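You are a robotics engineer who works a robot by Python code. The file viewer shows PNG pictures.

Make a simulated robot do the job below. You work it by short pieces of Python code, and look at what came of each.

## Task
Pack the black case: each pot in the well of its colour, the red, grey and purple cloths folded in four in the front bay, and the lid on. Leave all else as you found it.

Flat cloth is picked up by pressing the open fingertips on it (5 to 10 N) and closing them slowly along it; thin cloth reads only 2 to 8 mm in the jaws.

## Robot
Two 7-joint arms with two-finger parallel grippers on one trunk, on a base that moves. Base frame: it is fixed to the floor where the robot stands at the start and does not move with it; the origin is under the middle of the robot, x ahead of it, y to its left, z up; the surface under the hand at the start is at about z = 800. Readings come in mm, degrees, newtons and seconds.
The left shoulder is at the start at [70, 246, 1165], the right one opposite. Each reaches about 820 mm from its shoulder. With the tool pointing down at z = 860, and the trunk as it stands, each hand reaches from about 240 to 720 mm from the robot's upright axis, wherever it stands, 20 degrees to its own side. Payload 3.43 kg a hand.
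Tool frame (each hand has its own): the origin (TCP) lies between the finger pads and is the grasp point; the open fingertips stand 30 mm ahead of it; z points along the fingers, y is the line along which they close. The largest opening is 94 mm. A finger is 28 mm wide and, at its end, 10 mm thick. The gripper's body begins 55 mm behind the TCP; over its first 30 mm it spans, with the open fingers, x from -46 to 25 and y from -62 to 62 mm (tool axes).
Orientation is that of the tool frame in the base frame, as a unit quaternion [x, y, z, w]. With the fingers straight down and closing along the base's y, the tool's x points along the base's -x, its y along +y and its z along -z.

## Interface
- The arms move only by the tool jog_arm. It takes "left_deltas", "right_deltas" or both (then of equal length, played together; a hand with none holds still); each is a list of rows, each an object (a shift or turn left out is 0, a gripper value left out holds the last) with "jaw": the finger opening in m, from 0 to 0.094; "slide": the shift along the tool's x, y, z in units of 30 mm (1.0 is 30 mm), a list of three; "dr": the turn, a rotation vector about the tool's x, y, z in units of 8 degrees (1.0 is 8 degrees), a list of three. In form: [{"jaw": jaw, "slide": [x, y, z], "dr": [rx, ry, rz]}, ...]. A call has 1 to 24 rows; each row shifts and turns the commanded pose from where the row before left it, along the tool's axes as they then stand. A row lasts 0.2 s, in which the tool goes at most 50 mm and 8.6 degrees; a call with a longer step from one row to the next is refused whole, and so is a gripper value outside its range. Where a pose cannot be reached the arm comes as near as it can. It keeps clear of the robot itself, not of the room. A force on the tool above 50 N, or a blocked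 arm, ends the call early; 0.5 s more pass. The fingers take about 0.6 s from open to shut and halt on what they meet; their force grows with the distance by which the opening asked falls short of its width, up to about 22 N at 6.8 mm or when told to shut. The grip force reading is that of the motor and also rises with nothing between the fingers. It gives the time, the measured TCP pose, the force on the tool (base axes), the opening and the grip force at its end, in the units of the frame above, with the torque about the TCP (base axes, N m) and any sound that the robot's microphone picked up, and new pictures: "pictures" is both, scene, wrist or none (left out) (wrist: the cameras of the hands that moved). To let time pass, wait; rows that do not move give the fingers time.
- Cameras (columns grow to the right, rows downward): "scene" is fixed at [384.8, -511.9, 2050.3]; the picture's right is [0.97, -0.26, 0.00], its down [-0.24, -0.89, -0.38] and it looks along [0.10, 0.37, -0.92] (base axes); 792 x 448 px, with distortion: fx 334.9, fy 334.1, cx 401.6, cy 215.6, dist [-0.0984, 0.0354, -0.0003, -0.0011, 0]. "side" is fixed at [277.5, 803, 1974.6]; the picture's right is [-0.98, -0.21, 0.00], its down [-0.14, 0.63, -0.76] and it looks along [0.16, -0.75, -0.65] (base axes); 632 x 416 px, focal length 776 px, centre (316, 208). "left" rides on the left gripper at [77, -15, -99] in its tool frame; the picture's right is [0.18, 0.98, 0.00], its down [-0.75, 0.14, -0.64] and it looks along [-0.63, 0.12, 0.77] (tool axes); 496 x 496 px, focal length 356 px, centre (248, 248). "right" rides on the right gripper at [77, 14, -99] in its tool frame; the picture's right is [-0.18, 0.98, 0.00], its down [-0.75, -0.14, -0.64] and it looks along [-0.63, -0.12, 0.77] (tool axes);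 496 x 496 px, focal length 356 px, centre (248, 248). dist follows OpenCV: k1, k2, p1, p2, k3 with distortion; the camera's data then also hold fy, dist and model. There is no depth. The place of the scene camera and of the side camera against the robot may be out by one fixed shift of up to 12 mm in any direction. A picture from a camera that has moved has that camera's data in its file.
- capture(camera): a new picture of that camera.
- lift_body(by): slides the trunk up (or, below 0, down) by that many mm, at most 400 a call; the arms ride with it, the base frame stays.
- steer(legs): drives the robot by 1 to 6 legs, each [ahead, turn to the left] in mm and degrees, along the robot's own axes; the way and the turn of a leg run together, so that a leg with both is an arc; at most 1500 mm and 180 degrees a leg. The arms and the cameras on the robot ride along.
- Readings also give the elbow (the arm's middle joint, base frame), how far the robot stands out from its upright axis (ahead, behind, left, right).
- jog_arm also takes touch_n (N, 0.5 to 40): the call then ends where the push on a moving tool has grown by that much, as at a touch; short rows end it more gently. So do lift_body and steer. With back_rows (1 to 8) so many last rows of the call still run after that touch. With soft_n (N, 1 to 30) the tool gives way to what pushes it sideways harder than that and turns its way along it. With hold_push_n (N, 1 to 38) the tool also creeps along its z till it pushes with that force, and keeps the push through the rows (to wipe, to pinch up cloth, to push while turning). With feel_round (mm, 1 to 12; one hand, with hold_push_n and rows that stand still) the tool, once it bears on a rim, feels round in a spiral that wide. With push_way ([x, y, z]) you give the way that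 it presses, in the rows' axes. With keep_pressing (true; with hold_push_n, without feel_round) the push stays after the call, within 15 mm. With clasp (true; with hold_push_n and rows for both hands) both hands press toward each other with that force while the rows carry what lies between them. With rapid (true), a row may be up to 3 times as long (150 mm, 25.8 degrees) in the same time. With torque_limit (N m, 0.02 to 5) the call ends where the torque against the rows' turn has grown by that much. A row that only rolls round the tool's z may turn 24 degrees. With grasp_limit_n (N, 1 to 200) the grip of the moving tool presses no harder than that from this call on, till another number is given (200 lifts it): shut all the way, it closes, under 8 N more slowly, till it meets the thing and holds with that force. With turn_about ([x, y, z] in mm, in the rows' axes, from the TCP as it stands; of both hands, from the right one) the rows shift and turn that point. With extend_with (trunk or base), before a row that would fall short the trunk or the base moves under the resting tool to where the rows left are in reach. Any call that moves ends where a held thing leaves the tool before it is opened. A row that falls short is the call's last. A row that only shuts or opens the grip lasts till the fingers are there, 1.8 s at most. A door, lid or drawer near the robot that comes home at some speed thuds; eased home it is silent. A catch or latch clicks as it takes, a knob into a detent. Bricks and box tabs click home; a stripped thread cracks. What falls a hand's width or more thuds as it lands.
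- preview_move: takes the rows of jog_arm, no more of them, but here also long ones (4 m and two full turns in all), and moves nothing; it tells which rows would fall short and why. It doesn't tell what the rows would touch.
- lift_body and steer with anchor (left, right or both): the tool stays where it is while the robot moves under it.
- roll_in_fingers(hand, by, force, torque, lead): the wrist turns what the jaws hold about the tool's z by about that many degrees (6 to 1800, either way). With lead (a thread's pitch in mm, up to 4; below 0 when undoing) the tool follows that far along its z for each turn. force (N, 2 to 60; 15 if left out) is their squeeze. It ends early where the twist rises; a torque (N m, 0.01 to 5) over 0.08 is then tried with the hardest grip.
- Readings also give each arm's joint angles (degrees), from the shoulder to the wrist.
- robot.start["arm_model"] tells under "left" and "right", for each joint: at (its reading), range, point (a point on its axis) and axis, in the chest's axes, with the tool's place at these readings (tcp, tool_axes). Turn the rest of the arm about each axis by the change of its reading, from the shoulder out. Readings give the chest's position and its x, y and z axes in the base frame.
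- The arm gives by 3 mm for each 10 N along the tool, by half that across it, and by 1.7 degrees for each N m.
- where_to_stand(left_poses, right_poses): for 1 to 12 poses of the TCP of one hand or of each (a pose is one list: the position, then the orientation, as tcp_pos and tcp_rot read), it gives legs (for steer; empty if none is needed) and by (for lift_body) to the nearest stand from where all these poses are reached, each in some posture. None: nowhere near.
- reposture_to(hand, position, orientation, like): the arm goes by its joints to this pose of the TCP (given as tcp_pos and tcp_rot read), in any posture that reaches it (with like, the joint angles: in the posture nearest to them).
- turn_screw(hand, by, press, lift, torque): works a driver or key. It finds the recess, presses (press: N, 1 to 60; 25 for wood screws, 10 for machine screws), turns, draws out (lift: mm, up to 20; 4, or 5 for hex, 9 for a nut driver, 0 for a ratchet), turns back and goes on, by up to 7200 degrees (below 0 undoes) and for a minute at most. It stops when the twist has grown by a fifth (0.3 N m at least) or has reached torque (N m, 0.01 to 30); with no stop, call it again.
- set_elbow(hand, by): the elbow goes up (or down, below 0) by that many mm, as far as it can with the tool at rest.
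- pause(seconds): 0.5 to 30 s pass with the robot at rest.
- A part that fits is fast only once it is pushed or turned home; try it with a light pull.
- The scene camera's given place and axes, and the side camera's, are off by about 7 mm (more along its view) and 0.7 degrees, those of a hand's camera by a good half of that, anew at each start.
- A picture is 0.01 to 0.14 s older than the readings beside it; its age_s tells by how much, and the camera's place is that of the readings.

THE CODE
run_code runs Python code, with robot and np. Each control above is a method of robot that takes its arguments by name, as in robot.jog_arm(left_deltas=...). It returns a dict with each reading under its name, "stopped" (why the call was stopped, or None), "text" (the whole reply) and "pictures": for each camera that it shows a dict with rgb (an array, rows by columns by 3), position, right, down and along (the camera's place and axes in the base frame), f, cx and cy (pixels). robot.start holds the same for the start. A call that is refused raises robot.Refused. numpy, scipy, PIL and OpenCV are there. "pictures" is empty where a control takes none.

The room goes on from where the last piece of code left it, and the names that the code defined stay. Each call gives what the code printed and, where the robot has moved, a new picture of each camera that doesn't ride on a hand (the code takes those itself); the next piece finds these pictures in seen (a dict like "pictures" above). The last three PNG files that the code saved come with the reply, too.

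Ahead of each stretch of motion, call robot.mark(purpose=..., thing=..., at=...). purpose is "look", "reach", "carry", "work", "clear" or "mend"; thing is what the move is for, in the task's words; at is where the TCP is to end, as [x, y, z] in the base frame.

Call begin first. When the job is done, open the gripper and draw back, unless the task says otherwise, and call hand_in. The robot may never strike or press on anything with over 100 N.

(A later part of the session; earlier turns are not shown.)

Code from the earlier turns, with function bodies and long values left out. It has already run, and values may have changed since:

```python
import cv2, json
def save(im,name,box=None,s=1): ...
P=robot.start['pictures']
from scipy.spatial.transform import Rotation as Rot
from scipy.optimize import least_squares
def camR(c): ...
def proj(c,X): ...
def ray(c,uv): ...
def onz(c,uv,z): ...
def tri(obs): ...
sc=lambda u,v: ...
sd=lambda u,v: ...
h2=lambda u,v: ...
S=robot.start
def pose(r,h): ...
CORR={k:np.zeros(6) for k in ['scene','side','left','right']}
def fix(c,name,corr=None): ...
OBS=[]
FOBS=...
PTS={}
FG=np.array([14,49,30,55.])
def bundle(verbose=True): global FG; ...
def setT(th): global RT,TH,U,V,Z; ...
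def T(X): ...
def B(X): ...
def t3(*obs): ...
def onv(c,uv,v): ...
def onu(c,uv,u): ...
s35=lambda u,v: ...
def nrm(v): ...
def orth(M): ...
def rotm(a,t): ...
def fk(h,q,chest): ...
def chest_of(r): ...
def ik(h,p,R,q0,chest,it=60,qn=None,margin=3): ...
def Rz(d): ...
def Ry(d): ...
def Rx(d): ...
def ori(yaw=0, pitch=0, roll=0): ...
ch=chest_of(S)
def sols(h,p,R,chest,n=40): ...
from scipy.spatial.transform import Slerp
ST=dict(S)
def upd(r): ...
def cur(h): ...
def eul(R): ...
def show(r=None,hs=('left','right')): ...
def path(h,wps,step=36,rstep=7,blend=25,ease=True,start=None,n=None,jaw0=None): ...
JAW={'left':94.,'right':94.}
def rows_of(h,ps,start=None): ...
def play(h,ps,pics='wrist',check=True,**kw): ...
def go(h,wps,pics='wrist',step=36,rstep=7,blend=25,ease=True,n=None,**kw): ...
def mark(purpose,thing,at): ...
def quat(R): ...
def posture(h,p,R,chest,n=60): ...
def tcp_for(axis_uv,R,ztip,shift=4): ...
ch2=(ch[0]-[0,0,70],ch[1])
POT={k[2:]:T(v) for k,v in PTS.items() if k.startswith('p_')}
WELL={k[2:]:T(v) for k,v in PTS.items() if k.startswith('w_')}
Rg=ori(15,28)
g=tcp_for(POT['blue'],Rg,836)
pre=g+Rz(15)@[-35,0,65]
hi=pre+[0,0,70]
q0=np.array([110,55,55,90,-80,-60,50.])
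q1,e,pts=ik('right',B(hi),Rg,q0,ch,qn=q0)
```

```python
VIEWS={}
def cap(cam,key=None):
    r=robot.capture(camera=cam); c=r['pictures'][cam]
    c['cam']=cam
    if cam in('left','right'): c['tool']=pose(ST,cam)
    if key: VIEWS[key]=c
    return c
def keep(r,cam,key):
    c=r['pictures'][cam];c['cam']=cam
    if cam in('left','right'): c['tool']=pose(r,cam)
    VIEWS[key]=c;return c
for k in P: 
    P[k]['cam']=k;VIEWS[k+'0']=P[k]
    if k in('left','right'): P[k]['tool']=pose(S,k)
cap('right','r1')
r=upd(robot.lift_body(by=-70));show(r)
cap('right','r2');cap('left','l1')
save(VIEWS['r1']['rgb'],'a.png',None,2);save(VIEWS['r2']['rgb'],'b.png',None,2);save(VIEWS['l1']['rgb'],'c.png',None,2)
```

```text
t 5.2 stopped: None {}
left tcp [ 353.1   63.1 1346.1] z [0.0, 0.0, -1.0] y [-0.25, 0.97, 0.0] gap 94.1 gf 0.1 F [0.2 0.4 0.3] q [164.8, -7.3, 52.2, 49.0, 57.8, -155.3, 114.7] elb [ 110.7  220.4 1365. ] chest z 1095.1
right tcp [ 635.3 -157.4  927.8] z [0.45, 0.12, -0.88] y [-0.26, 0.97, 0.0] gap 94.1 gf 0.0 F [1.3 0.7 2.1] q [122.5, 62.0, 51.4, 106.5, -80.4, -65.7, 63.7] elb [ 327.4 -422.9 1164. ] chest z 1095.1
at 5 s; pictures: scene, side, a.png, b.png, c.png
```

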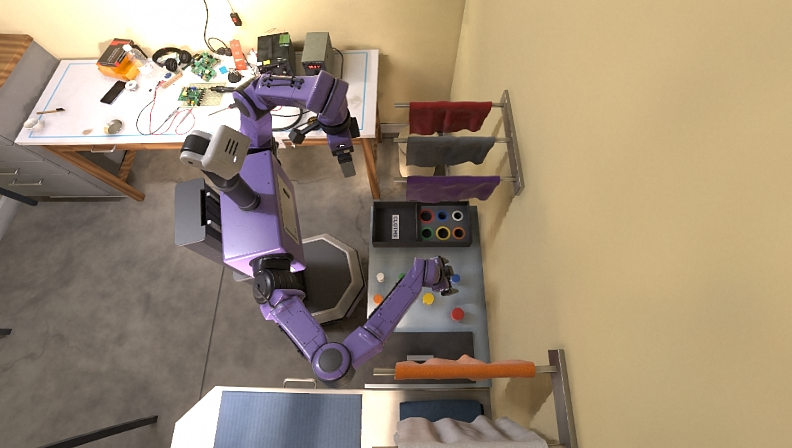

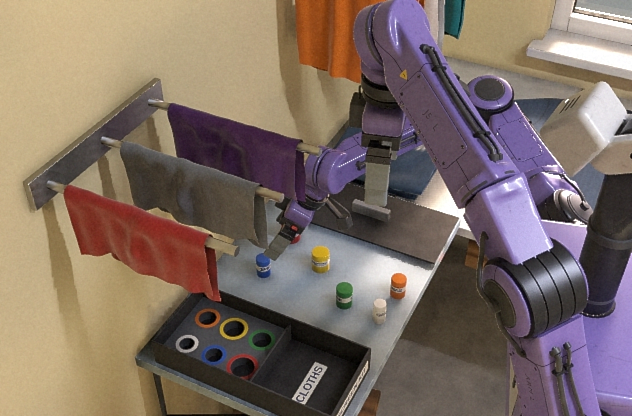

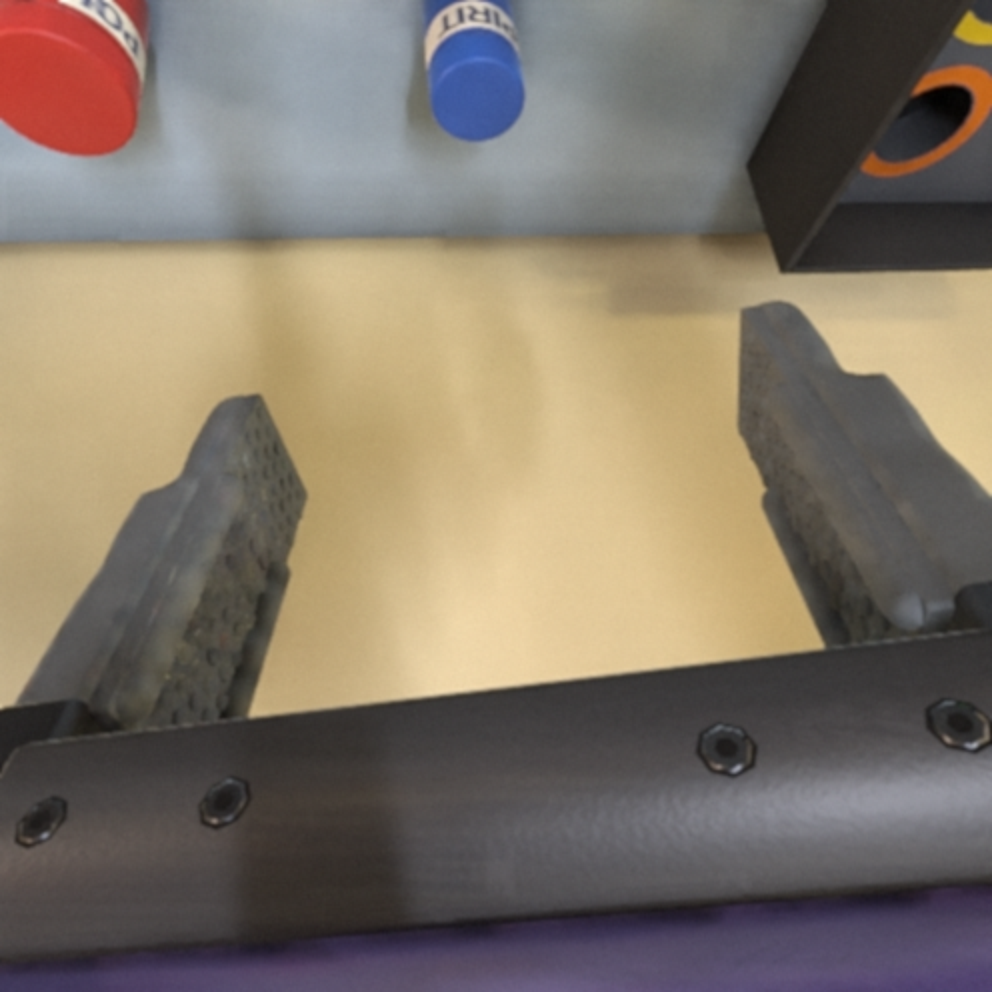

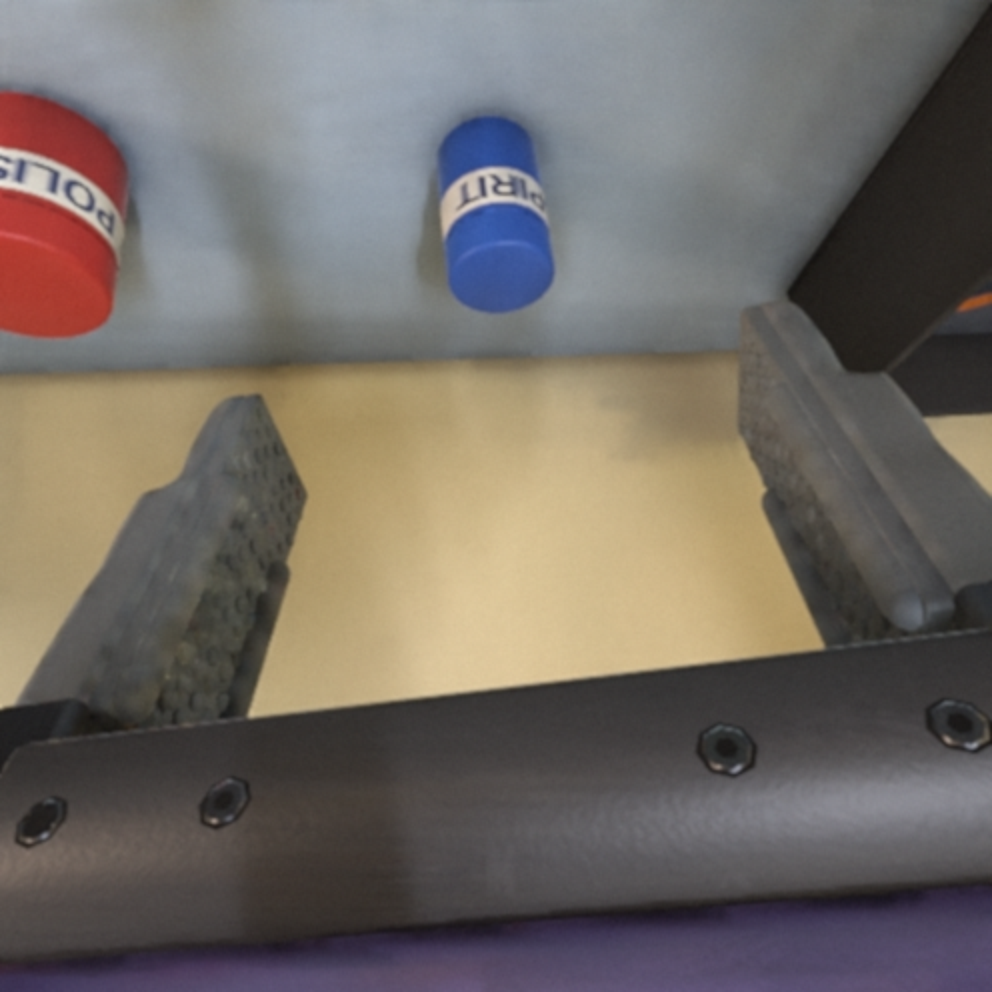

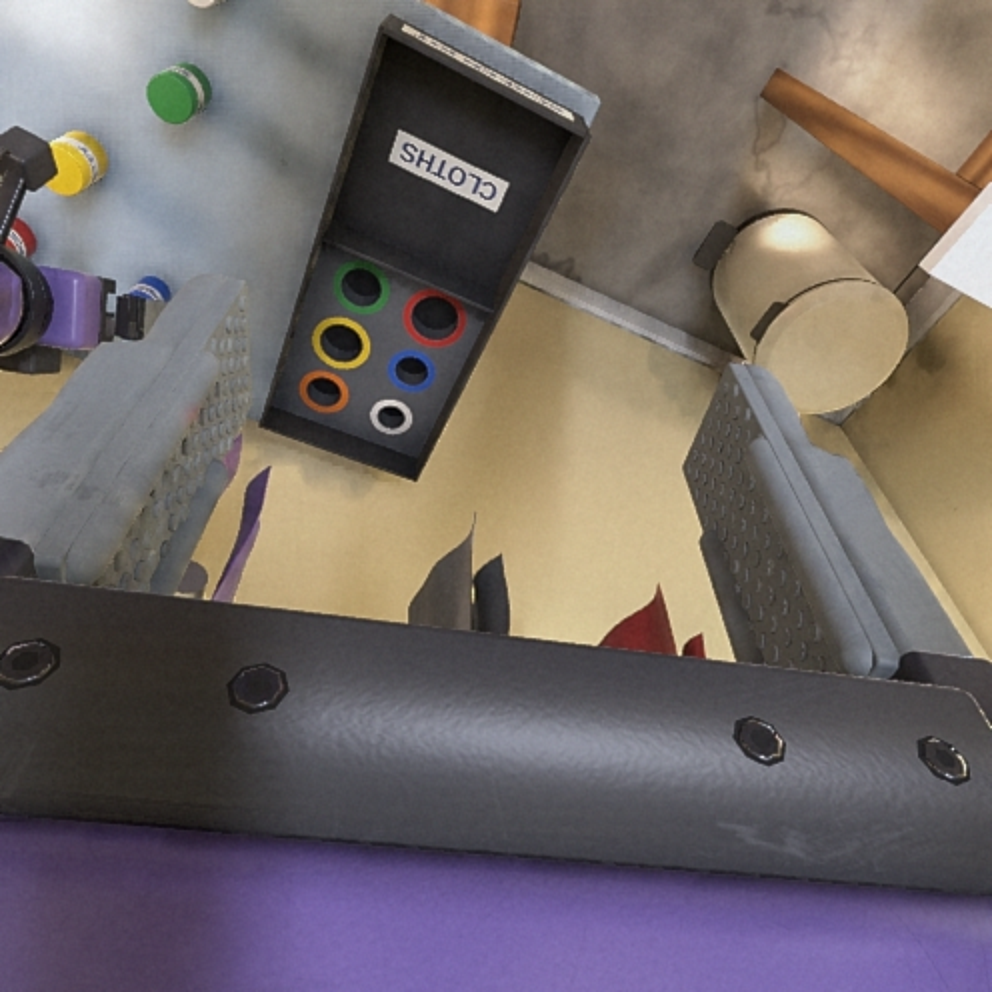

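```python
from scipy.ndimage import map_coordinates, gaussian_filter
from scipy.sparse import lil_matrix
def rays(c,uv):
    uv=np.atleast_2d(uv).astype(float)
    if 'dist' in c:
        K=np.array([[c['f'],0,c['cx']],[0,c.get('fy',c['f']),c['cy']],[0,0,1]])
        n=cv2.undistortPointsIter(uv[:,None,:],K,np.array(c['dist'],float),None,None,(3,30,1e-9))[:,0]
    else: n=(uv-[c['cx'],c['cy']])/c['f']
    return np.c_[n,np.ones(len(n))]
def score(im,col):
    im=im.astype(float);R,G,Bb=im[...,0],im[...,1],im[...,2]
    if col=='red': return R-(G+Bb)/2
    if col=='blue': return Bb-(R+G)/2
    if col=='green': return G-(R+Bb)/2
    if col=='yellow': return (R+G)/2-Bb
    if col=='orange': return R-Bb
    return (R+G+Bb)/3
def snap(sim,pts,nrmv,rng_,thr):
    # strongest fall of the score along the normal
    ts=np.arange(-rng_,rng_+.01,0.25);out=[]
    for p,n in zip(pts,nrmv):
        xy=p[None]+ts[:,None]*n[None]
        if xy.min()<2 or xy[:,0].max()>sim.shape[1]-2 or xy[:,1].max()>sim.shape[0]-2: continue
        v=map_coordinates(sim,[xy[:,1]-.5,xy[:,0]-.5],order=3,prefilter=False)
        g=-np.gradient(v,0.25);i=np.argmax(g)
        if g[i]<thr or i<2 or i>len(ts)-3: continue
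        lo=i;hi=i
        while lo>0 and g[lo-1]>0.5*g[i]: lo-=1
        while hi<len(g)-1 and g[hi+1]>0.5*g[i]: hi+=1
        w=g[lo:hi+1]-0.5*g[i]
        out.append(p+n*(w@ts[lo:hi+1])/w.sum())
    return np.array(out).reshape(-1,2)
def circ(cen,r,z,a): return B(np.c_[cen[0]+r*np.cos(a),cen[1]+r*np.sin(a),np.full(len(a),z)])
def cedge(c,sim,cen,r,z,a,rng_,thr,sign=1):
    p=proj(c,circ(cen,r,z,a));t=proj(c,circ(cen,r,z,a+1e-3))-p;o=proj(c,circ(cen,r+.1,z,a))-p
    n=np.c_[t[:,1],-t[:,0]];n/=np.linalg.norm(n,axis=1)[:,None];n*=np.sign((n*o).sum(1))[:,None]*sign
    return snap(sim,p,n,rng_,thr)
PAR={'zt':800.,'zw':827.3}
RAD={'red':21,'blue':14.5,'green':17,'yellow':20,'orange':16,'white':13}
for k in RAD:
    PAR.update({f'p{k}u':POT[k][0],f'p{k}v':POT[k][1],f'p{k}r':RAD[k],f'p{k}z':POT[k][2],f'w{k}u':WELL[k][0],f'w{k}v':WELL[k][1],f'w{k}i':RAD[k]+1.5,f'w{k}o':RAD[k]+8})
EDG={}
VC={}
def vcam(key,corr=None,vc=None):
    c=VIEWS[key];d=(CORR[c['cam']] if corr is None else corr)+(VC.get(key,np.zeros(6)) if vc is None else vc)
    return fix({a:b for a,b in c.items() if a!='rgb'},c['cam'],d)
def meas_pot(key,k,rng_=5,thr=6,parts='tsb',off=(0,0)):
    c=vcam(key);sim=gaussian_filter(score(VIEWS[key]['rgb'],k),0.5)
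    cen=np.array([PAR[f'p{k}u'],PAR[f'p{k}v']])+off;r=PAR[f'p{k}r'];z=PAR[f'p{k}z']
    d=cen-T(c['position'])[:2];a0=np.arctan2(d[1],d[0]);half=np.pi/2+np.arcsin(min(r/np.linalg.norm(d),1))
    for q in 'tsb': EDG.pop((key,'p',k,q),None)
    if 't' in parts: EDG[key,'p',k,'t']=cedge(c,sim,cen,r,z,a0+np.linspace(-half,half,24)*0.92,rng_,thr)
    if 'b' in parts: EDG[key,'p',k,'b']=cedge(c,sim,cen,r,PAR['zt'],a0+np.pi+np.linspace(-1,1,14)*(np.pi-half)*0.9,rng_,thr*0.6)
def meas_well(key,k,rng_=2.5,thr=6,a=None):
    c=vcam(key);sim=gaussian_filter(score(VIEWS[key]['rgb'],k),0.4)
    cen=np.array([PAR[f'w{k}u'],PAR[f'w{k}v']]);a=np.linspace(0,2*np.pi,32,endpoint=False) if a is None else np.radians(a)
    EDG[key,'w',k,'o']=cedge(c,sim,cen,PAR[f'w{k}o'],PAR['zw'],a,rng_,thr)
    EDG[key,'w',k,'i']=cedge(c,sim,cen,PAR[f'w{k}i'],PAR['zw'],a,rng_,thr,-1)
def eres(c,n,kind,k,part,PA):
    d=T(n@camR(c));o=T(c['position'])
    cen=np.array([PA[f'{kind}{k}u'],PA[f'{kind}{k}v']])
    if kind=='w': z=PA['zw'];r=PA[f'w{k}{part}']
    elif part=='t': z=PA[f'p{k}z'];r=PA[f'p{k}r']
    else: z=PA['zt'];r=PA[f'p{k}r']-PA.get('db',0)
    t=(z-o[2])/d[:,2];X=o+d*t[:,None];e=X[:,:2]-cen;rr=np.linalg.norm(e,axis=1)
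    rad=e/rr[:,None];dh=d/np.linalg.norm(d,axis=1)[:,None]
    s=1/np.sqrt(1+((rad*dh[:,:2]).sum(1)/dh[:,2])**2)
    return (rr-r)*s*c['f']/t
PAR['db']=0.5
def solve(free_cams=True,verbose=True):
    global FG
    cams=list(CORR);pn=list(PAR);vk=sorted({k[0] for k in EDG if VIEWS[k[0]]['cam'] in('left','right')})
    obs=[o for o in OBS if not o[0][:2] in('w_','p_')]
    names=sorted({o[0] for o in obs if sum(1 for q in obs if q[0]==o[0])>1})
    NN={k:rays(VIEWS[k[0]],v) for k,v in EDG.items() if len(v)>2}
    p0=np.array([PAR[n] for n in pn])
    x0=np.r_[np.concatenate([CORR[c] for c in cams]),FG,p0,np.concatenate([VC.get(k,np.zeros(6)) for k in vk]),np.concatenate([PTS[n] for n in names])]
    i1=28+len(pn);i2=i1+6*len(vk)
    groups={}
    for o in obs:
        if o[0] in names: groups.setdefault((o[1],tuple(o[2]['position'])),[]).append(o)
    def res(x):
        C={c:x[6*i:6*i+6] for i,c in enumerate(cams)};fg=x[24:28];PA=dict(zip(pn,x[28:i1]));W=dict(zip(vk,x[i1:i2].reshape(-1,6)));X=dict(zip(names,x[i2:].reshape(-1,3)))
        r=[];cc={}
        for key,n in NN.items():
            if key[0] not in cc: cc[key[0]]=vcam(key[0],C[VIEWS[key[0]]['cam']],W.get(key[0],np.zeros(6)))
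            r.append(eres(cc[key[0]],n,*key[1:],PA)/0.6)
        for g in groups.values():
            c=fix(g[0][2],g[0][1],C[g[0][1]])
            r.append(((proj(c,[X[o[0]] for o in g])-np.array([o[3] for o in g]))/np.array([o[4] for o in g])[:,None]).ravel())
        for cn,c,(p,R),sx,sy,out,uv in FOBS:
            r.append((proj(fix(c,cn,C[cn]),p+R@np.array([sx*fg[0],sy*(fg[3] if out else fg[1]),fg[2]]))[0]-uv)/1.0)
        for c in cams: r.append(C[c]/(np.array([8,8,12,.6,.6,.6]) if c in('scene','side') else np.array([2.5,2.5,3,.35,.35,.35])))
        for k in vk: r.append(W[k]/np.array([.4,.4,.4,.1,.1,.1]))
        r.append((fg-[14,48,30,55])/[1,1.5,1.5,2]);r.append((x[28:i1]-p0)/20)
        return np.concatenate(r)
    s=least_squares(res,x0,loss='soft_l1',f_scale=1,max_nfev=15,method='trf',x_scale='jac')
    x=s.x
    for i,c in enumerate(cams): CORR[c]=x[6*i:6*i+6]
    FG=x[24:28];PAR.update(zip(pn,x[28:i1]));VC.update(zip(vk,x[i1:i2].reshape(-1,6)));PTS.update(zip(names,x[i2:].reshape(-1,3)))
    if verbose:
        print('cost',round(s.cost),len(s.fun),FG,'zt %.1f zw %.1f db %.1f'%(PAR['zt'],PAR['zw'],PAR['db']))
        for c in cams: print(c,np.round(CORR[c],2).tolist())
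        for k in RAD: print(k,'pot',np.array([PAR[f'p{k}{a}'] for a in 'uvrz']),'well',np.array([PAR[f'w{k}{a}'] for a in 'uvio']))
def overlay(key,name,box=None,s=3):
    c=vcam(key);im=cv2.resize(VIEWS[key]['rgb'],None,fx=s,fy=s,interpolation=cv2.INTER_CUBIC);a=np.linspace(0,6.3,50)
    for kk,v in EDG.items():
        if kk[0]!=key: continue
        _,kind,k,part=kk;cen=[PAR[f'{kind}{k}u'],PAR[f'{kind}{k}v']]
        z,r=(PAR['zw'],PAR[f'w{k}{part}']) if kind=='w' else ((PAR[f'p{k}z'],PAR[f'p{k}r']) if part=='t' else (PAR['zt'],PAR[f'p{k}r']-PAR['db']))
        cv2.polylines(im,[np.int32(proj(c,circ(cen,r,z,a))*s)],False,(0,255,255),1)
        for p in v: cv2.circle(im,(int(p[0]*s),int(p[1]*s)),2,(255,0,255),-1)
    save(im,name,None if box is None else tuple(int(b*s) for b in box))
import time;t0=time.time()
for it in range(2):
    for k in RAD:
        for key in('left0','l1','side0'): meas_well(key,k,2.0)
        meas_well('scene0',k,1.25)
        meas_pot('side0',k,2.5);meas_pot('scene0',k,1.5,parts='t')
    for key,k,pp in[('r1','blue','t'),('r1','red','t'),('r2','blue','tb'),('r2','red','tb'),('left0','green','tb'),('left0','yellow','tb'),('l1','green','tb'),('left0','blue','t'),('right0','red','b'),('right0','orange','b')]: meas_pot(key,k,6 if key[0]=='r' else 3,parts=pp)
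    meas_well('r1','orange',4,a=np.linspace(-20,120,14))
    solve()
print(time.time()-t0)
overlay('r2','a.png',(0,0,496,250));overlay('l1','b.png',(50,0,300,250),5);overlay('side0','c.png',(160,200,420,400),5)
```

```text
cost 137 2262 [13.6 47.7 28.3 55.9] zt 801.1 zw 825.4 db -0.2
scene [-2.68, -0.54, 20.64, 0.14, 0.69, -0.0]
side [1.5, 0.31, -8.64, 0.2, -0.4, -0.2]
left [2.7, 1.04, 2.38, 0.04, 0.3, -0.13]
right [-1.34, -4.09, 2.56, -0.11, 0.19, -0.39]
red pot [ 679.2 -269.9   20.   847.2] well [583.4 104.6  21.9  29.7]
blue pot [ 679.4 -146.1   14.3  846. ] well [645.5 104.4  15.7  24. ]
green pot [ 490.3 -143.6   16.5  845.1] well [583.   32.6  18.   25.7]
yellow pot [ 579.6 -216.1   18.6  845.3] well [645.   32.2  19.9  27.9]
orange pot [ 402.3 -218.    15.6  843.4] well [705.2  32.   16.6  25. ]
white pot [ 409.6 -135.9   12.   847.4] well [705.6 104.1  14.1  21.8]
cost 165 2363 [13.5 47.5 30.1 57. ] zt 796.6 zw 819.9 db -0.0
scene [-2.06, -1.05, 22.51, 0.23, 0.71, 0.13]
side [2.94, 4.88, -12.06, 0.13, -0.3, -0.03]
left [2.49, 0.35, 4.47, -0.16, 0.2, -0.04]
right [-1.22, -5.46, 4.71, -0.1, 0.25, -0.46]
red pot [ 680.7 -270.1   20.2  842.9] well [583.8 105.2  21.9  29.8]
blue pot [ 680.6 -145.6   14.4  842. ] well [646.1 105.2  15.7  24.1]
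green pot [ 490.9 -144.1   16.7  840.3] well [583.6  32.9  18.1  25.8]
yellow pot [ 580.7 -216.5   18.7  840.8] well [645.9  32.8  19.8  28. ]
orange pot [ 402.5 -218.2   15.4  840.3] well [706.3  32.7  16.7  25. ]
white pot [ 409.6 -136.3   11.5  844. ] well [706.4 105.1  14.1  21.9]
13.436472415924072
at 5 s; pictures: a.png, b.png, c.png
```

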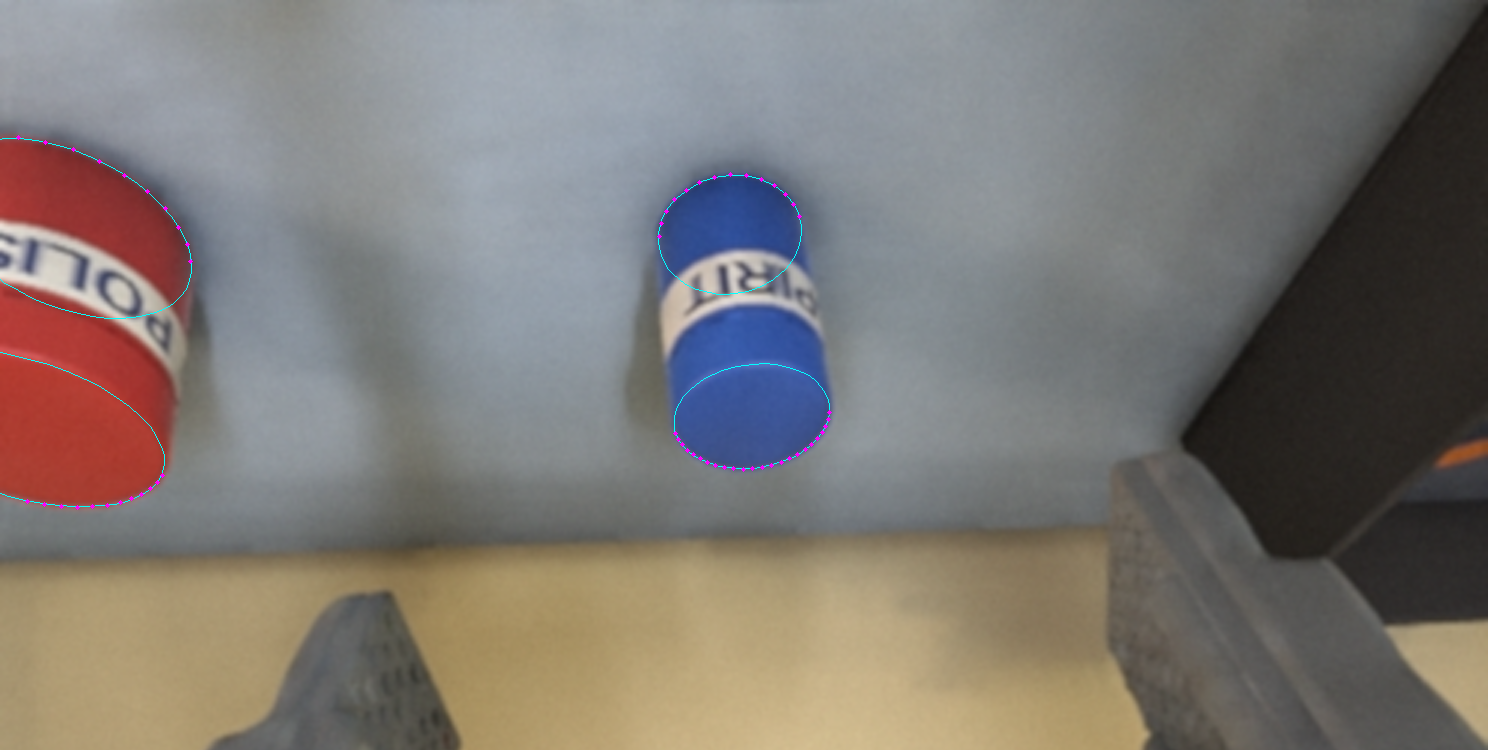

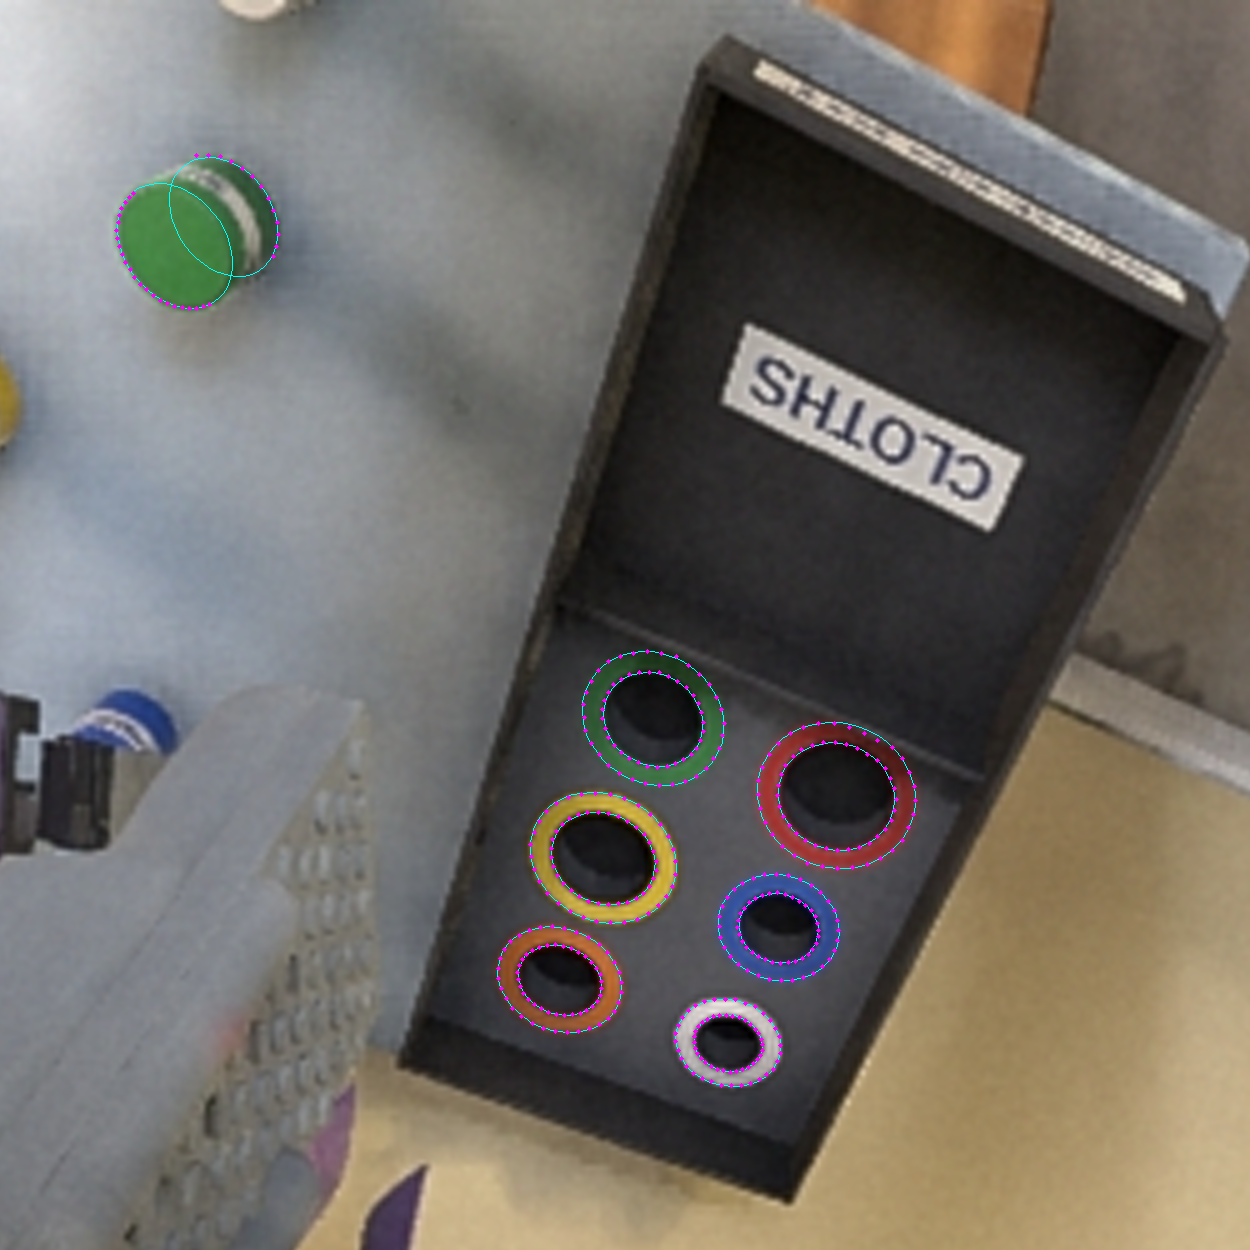

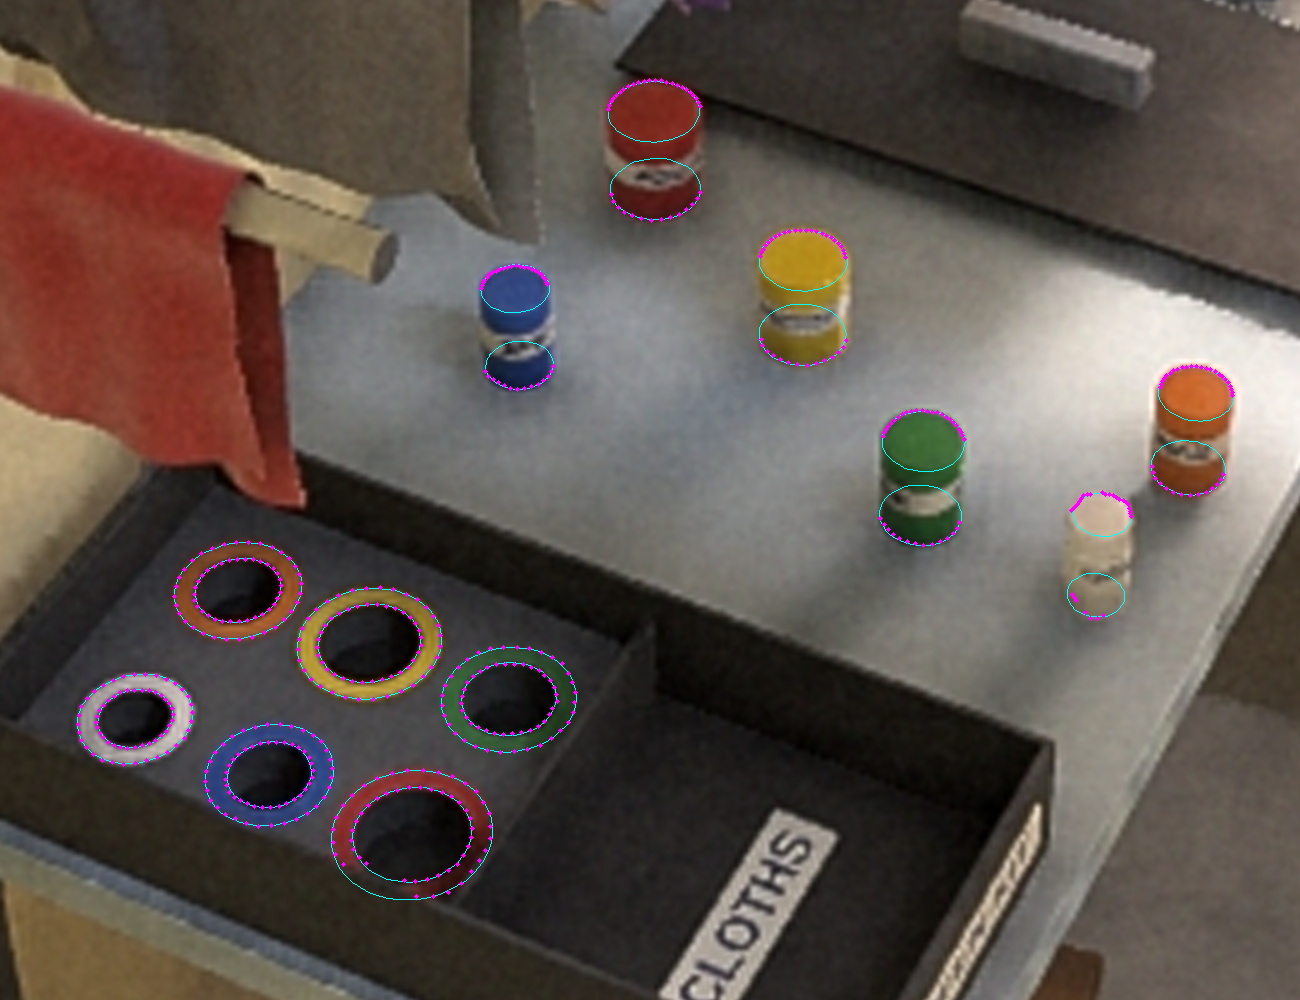

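```python
import inspect
PRI={'zt':(800,0.7)}
def solve(verbose=True,nfev=12):
    global FG
    cams=list(CORR);pn=list(PAR);vk=sorted({k[0] for k in EDG if VIEWS[k[0]]['cam'] in('left','right')})
    obs=[o for o in OBS if not o[0][:2] in('w_','p_')]
    names=sorted({o[0] for o in obs if sum(1 for q in obs if q[0]==o[0])>1})
    NN={k:rays(VIEWS[k[0]],v) for k,v in EDG.items() if len(v)>2}
    p0=np.array([PAR[n] for n in pn])
    x0=np.r_[np.concatenate([CORR[c] for c in cams]),FG,p0,np.concatenate([VC.get(k,np.zeros(6)) for k in vk]),np.concatenate([PTS[n] for n in names])]
    i1=28+len(pn);i2=i1+6*len(vk)
    groups={}
    for o in obs:
        if o[0] in names: groups.setdefault((o[1],tuple(o[2]['position'])),[]).append(o)
    def res(x):
        C={c:x[6*i:6*i+6] for i,c in enumerate(cams)};fg=x[24:28];PA=dict(zip(pn,x[28:i1]));W=dict(zip(vk,x[i1:i2].reshape(-1,6)));X=dict(zip(names,x[i2:].reshape(-1,3)))
        r=[];cc={}
        for key,n in NN.items():
            if key[0] not in cc: cc[key[0]]=vcam(key[0],C[VIEWS[key[0]]['cam']],W.get(key[0],np.zeros(6)))
            r.append(eres(cc[key[0]],n,*key[1:],PA)/1.2)
        for g in groups.values():
            c=fix(g[0][2],g[0][1],C[g[0][1]])
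            r.append(((proj(c,[X[o[0]] for o in g])-np.array([o[3] for o in g]))/np.array([o[4] for o in g])[:,None]).ravel())
        for cn,c,(p,R),sx,sy,out,uv in FOBS:
            r.append((proj(fix(c,cn,C[cn]),p+R@np.array([sx*fg[0],sy*(fg[3] if out else fg[1]),fg[2]]))[0]-uv)/1.0)
        for c in cams: r.append(C[c]/(np.array([8,8,12,.6,.6,.6]) if c in('scene','side') else np.array([2.5,2.5,3,.35,.35,.35])))
        for k in vk: r.append(W[k]/np.array([.4,.4,.4,.1,.1,.1]))
        r.append((fg-[14,48,30,55])/[1,1.5,1.5,2]);r.append((x[28:i1]-p0)/20)
        r.append([(PA[k]-m)/sg for k,(m,sg) in PRI.items()])
        return np.concatenate(r)
    s=least_squares(res,x0,loss='soft_l1',f_scale=1,max_nfev=nfev,method='trf',x_scale='jac')
    x=s.x
    for i,c in enumerate(cams): CORR[c]=x[6*i:6*i+6]
    FG=x[24:28];PAR.update(zip(pn,x[28:i1]));VC.update(zip(vk,x[i1:i2].reshape(-1,6)));PTS.update(zip(names,x[i2:].reshape(-1,3)))
    if verbose:
        print('cost',round(s.cost),len(s.fun),FG,'zt %.1f zw %.1f db %.1f'%(PAR['zt'],PAR['zw'],PAR['db']))
        for c in cams: print(c,np.round(CORR[c],2).tolist())
        for k in RAD: print(k,'pot',np.array([PAR[f'p{k}{a}'] for a in 'uvrz']),'well',np.array([PAR[f'w{k}{a}'] for a in 'uvio']))
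for key in('side0','scene0'):
    for q in 'tb': EDG.pop((key,'p','white',q),None)
PAR.update(pwhiteu=411,pwhitev=-137,pwhiter=12.5,pwhitez=845)
solve()
potuv=lambda k:np.array([PAR[f'p{k}u'],PAR[f'p{k}v']])
welluv=lambda k:np.array([PAR[f'w{k}u'],PAR[f'w{k}v']])
g=tcp_for(potuv('blue'),Rg,832,shift=3)
mark('reach','blue pot',g)
r=go('right',[(g+Rz(15)@[-8,0,22],Rg,56),(g,Rg,56)],step=28);show(r,['right']);print(g)
keep(r,'right','r3');save(VIEWS['r3']['rgb'],'a.png',None,2)
```

```text
cost 56 2311 [13.6 47.7 29.2 56.6] zt 799.5 zw 821.9 db -0.2
scene [-0.2, -1.46, 23.51, 0.25, 0.87, 0.09]
side [1.53, 4.22, -9.78, 0.11, -0.4, 0.13]
left [2.49, 1.38, 3.32, -0.3, 0.2, -0.02]
right [-1.57, -4.63, 2.97, -0.14, 0.1, -0.37]
red pot [ 678.6 -269.6   20.   845.4] well [581.9 104.4  21.8  29.8]
blue pot [ 678.4 -145.9   14.4  844.2] well [643.9 104.4  15.6  24. ]
green pot [ 489.2 -144.5   16.7  842.8] well [581.6  32.2  18.   25.8]
yellow pot [ 578.9 -216.7   18.7  843.1] well [643.8  32.2  19.8  28. ]
orange pot [ 401.3 -218.5   15.3  843.2] well [703.9  32.   16.6  24.9]
white pot [ 411.  -137.    12.5  845. ] well [704.  104.4  14.1  21.8]
t 6.6 stopped: None {}
right tcp [ 667.9 -149.1  858.2] z [0.46, 0.12, -0.88] y [-0.26, 0.97, -0.0] gap 55.9 gf 0.0 F [0.4 0.9 1.9] q [112.9, 54.2, 49.1, 96.8, -86.7, -53.3, 61.7] elb [ 358.5 -391.1 1150. ] chest z 1095.1
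[ 667.7 -148.7  858.5]
at 7 s; pictures: scene, side, a.png
```

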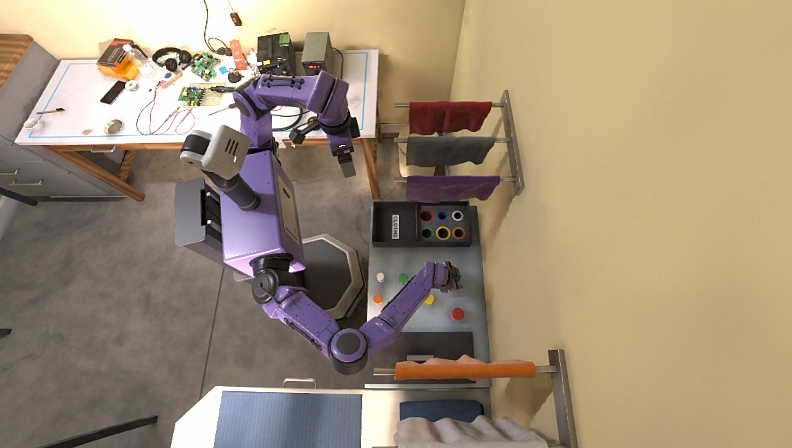

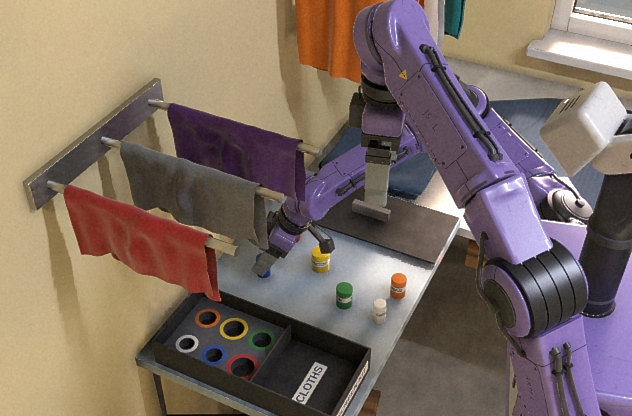

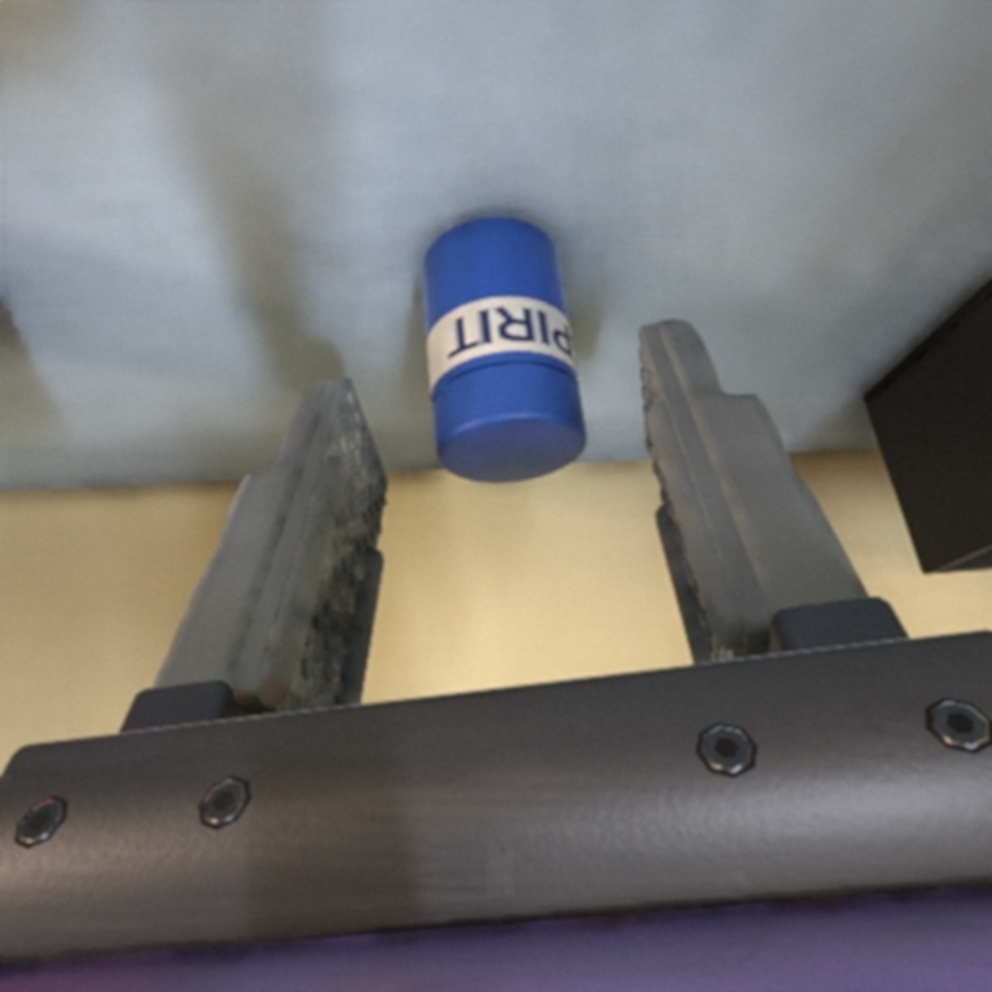

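```python
c=VIEWS['r3'];k_=(47.7-19.1)/47.7
FOBS+=[('right',c,c['tool'],1,-k_,0,h2(349,378)),('right',c,c['tool'],-1,-k_,0,h2(386,480)),('right',c,c['tool'],1,k_,0,h2(640,326))]
meas_pot('r3','blue',6,thr=4);solve()
overlay('r3','a.png',(130,80,370,280),5)
def inhand(k,key=None):
    p,R=pose(ST,'right');return R.T@(B([*potuv(k),PAR['zt']])-p),R.T@(B([*potuv(k),PAR['zt']+40])-p)
print(inhand('blue'))
def grip(h,w=0,n=1,pics='wrist',**kw):
    r=upd(robot.jog_arm(**{h+'_deltas':[{'jaw':w/1000}]*n},pictures=pics,**kw));JAW[h]=w;return r
r=grip('right',0);show(r,['right']);keep(r,'right','r4')
save(VIEWS['r4']['rgb'],'b.png',None,2)
```

```text
cost 61 2359 [13.5 47.8 28.9 56.9] zt 799.3 zw 822.2 db -0.1
scene [0.75, -1.03, 23.41, 0.21, 0.94, 0.1]
side [1.5, 3.59, -9.03, 0.15, -0.41, 0.17]
left [2.36, 1.7, 3.05, -0.35, 0.15, -0.03]
right [-1.85, -3.57, 2.86, -0.37, 0.02, -0.46]
red pot [ 678.2 -269.4   20.1  845.2] well [581.2 104.6  21.8  29.7]
blue pot [ 677.7 -145.6   14.3  844.4] well [643.1 104.6  15.6  24. ]
green pot [ 488.8 -144.3   16.7  842.9] well [581.   32.5  18.   25.8]
yellow pot [ 578.4 -216.5   18.7  843.1] well [643.1  32.4  19.8  28. ]
orange pot [ 401.  -218.1   15.1  843.8] well [703.1  32.4  16.6  24.9]
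white pot [ 411.  -137.    12.5  845. ] well [703.2 104.6  14.1  21.8]
(array([18.7,  1. , 56.8]), array([-0.2,  0.9, 21.6]))
t 7.4 stopped: None {}
right tcp [ 667.8 -149.1  858.1] z [0.46, 0.12, -0.88] y [-0.26, 0.97, -0.0] gap 28.6 gf 21.5 F [0.  0.6 2.4] q [112.9, 54.2, 49.1, 96.8, -86.7, -53.2, 61.7] elb [ 358.5 -391.1 1150. ] chest z 1095.1
at 7 s; pictures: scene, side, a.png, b.png
```

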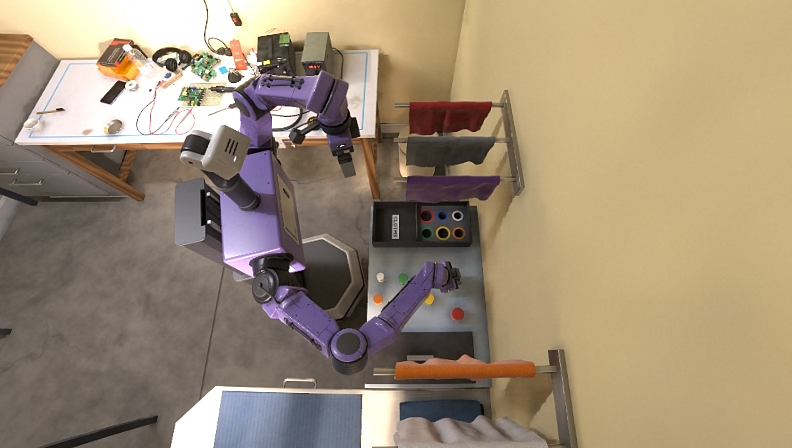

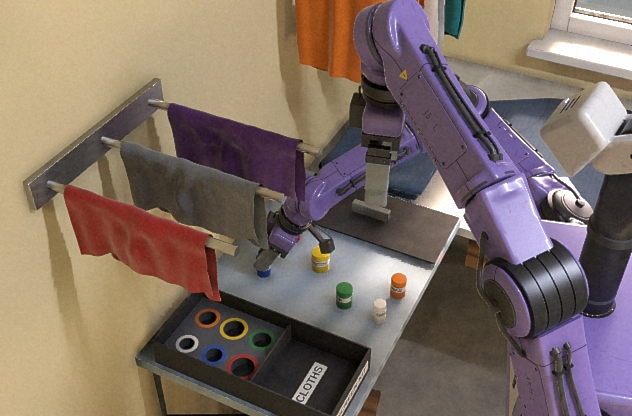

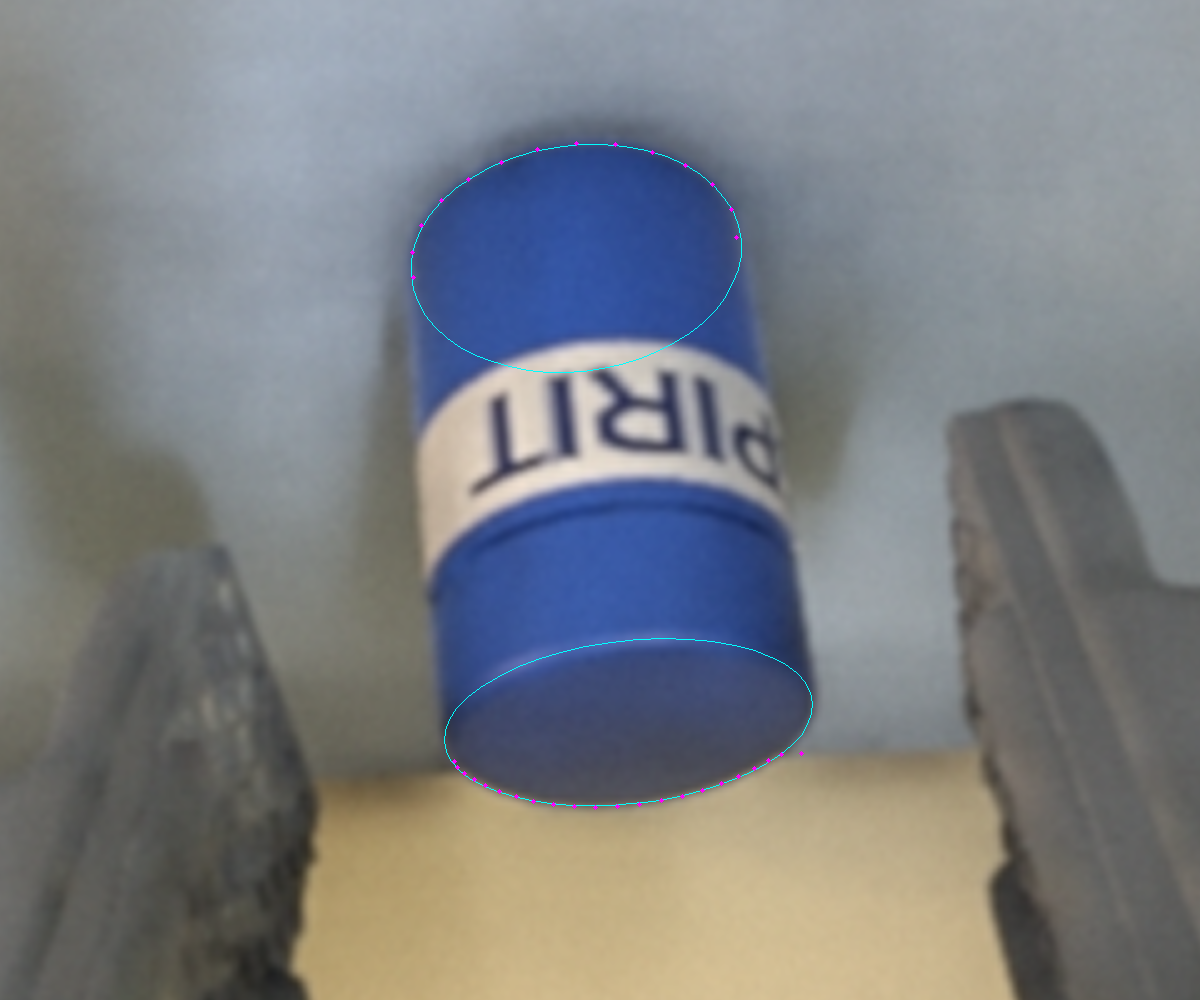

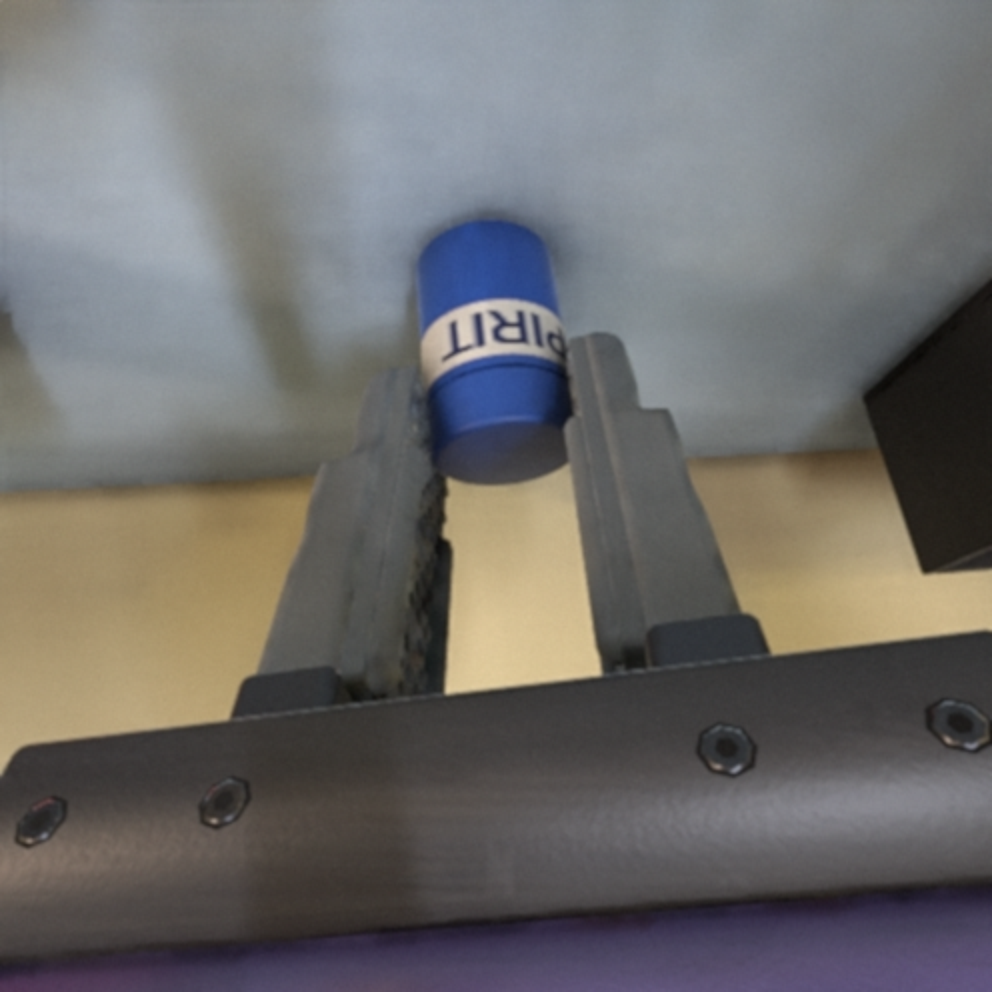

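```python
def fit_held(key,k,guess=None,plot=None):
    """pot's bottom centre in the tool frame from one view (upright pot, known size)"""
    c=vcam(key);p,R=VIEWS[key]['tool'];sim=gaussian_filter(score(VIEWS[key]['rgb'],k),0.5)
    x=T(p+R@guess);r=PAR[f'p{k}r'];H=PAR[f'p{k}z']-PAR['zt'];x0=x.copy()
    for it in range(2):
        d=x[:2]-T(c['position'])[:2];a0=np.arctan2(d[1],d[0])
        et=cedge(c,sim,x,r,x[2]+H,a0+np.linspace(-.9,.9,14),5,3);eb=cedge(c,sim,x,r-PAR['db'],x[2],a0+np.pi+np.linspace(-1.3,1.3,18),5,3)
        def res(y):
            PA={f'p{k}u':y[0],f'p{k}v':y[1],f'p{k}r':r,f'p{k}z':y[2]+H,'zt':y[2],'db':PAR['db']}
            return np.r_[eres(c,rays(c,et),'p',k,'t',PA) if len(et) else [],eres(c,rays(c,eb),'p',k,'b',PA) if len(eb) else [],(y-x0)/[1,1,0.1]]
        s=least_squares(res,x,loss='soft_l1');x=s.x
    print('held',k,x,'moved',x-x0,'n',len(et),len(eb),'rms %.2f'%np.sqrt(np.mean(s.fun**2)))
    return R.T@(B(x)-p)
held=fit_held('r4','blue',inhand('blue')[0]);print(held)
def tcp_bottom(uv,z,R,held): return np.array([uv[0],uv[1],z])-T(R@held)
p0,_=cur('right')
hov=tcp_bottom(welluv('blue'),840,Rg,held)
up=tcp_bottom(welluv('blue'),874,Rg,held)
mark('carry','blue pot',tcp_bottom(welluv('blue'),804,Rg,held))
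r=go('right',[(p0+[0,8,50],),(np.array([p0[0]-5,p0[1]+70,up[2]]),),(up+[0,-55,0],),(hov+[0,0,15],),(hov,)],step=34);show(r,['right'])
keep(r,'right','r5');save(VIEWS['r5']['rgb'],'a.png',None,2)
```

```text
held blue [ 677.4 -146.9  799.2] moved [-0.4 -1.3 -0. ] n 14 18 rms 0.31
[19.2 -0.3 56.5]
t 10.1 stopped: None {}
right tcp [633.3 102.8 898.4] z [0.46, 0.12, -0.88] y [-0.26, 0.97, -0.0] gap 28.6 gf 21.8 F [0.8 0.3 1.7] q [109.9, 15.6, 57.5, 80.6, -75.9, -63.7, 85.1] elb [ 407.8 -205.  1177. ] chest z 1095.2
at 10 s; pictures: scene, side, a.png
```

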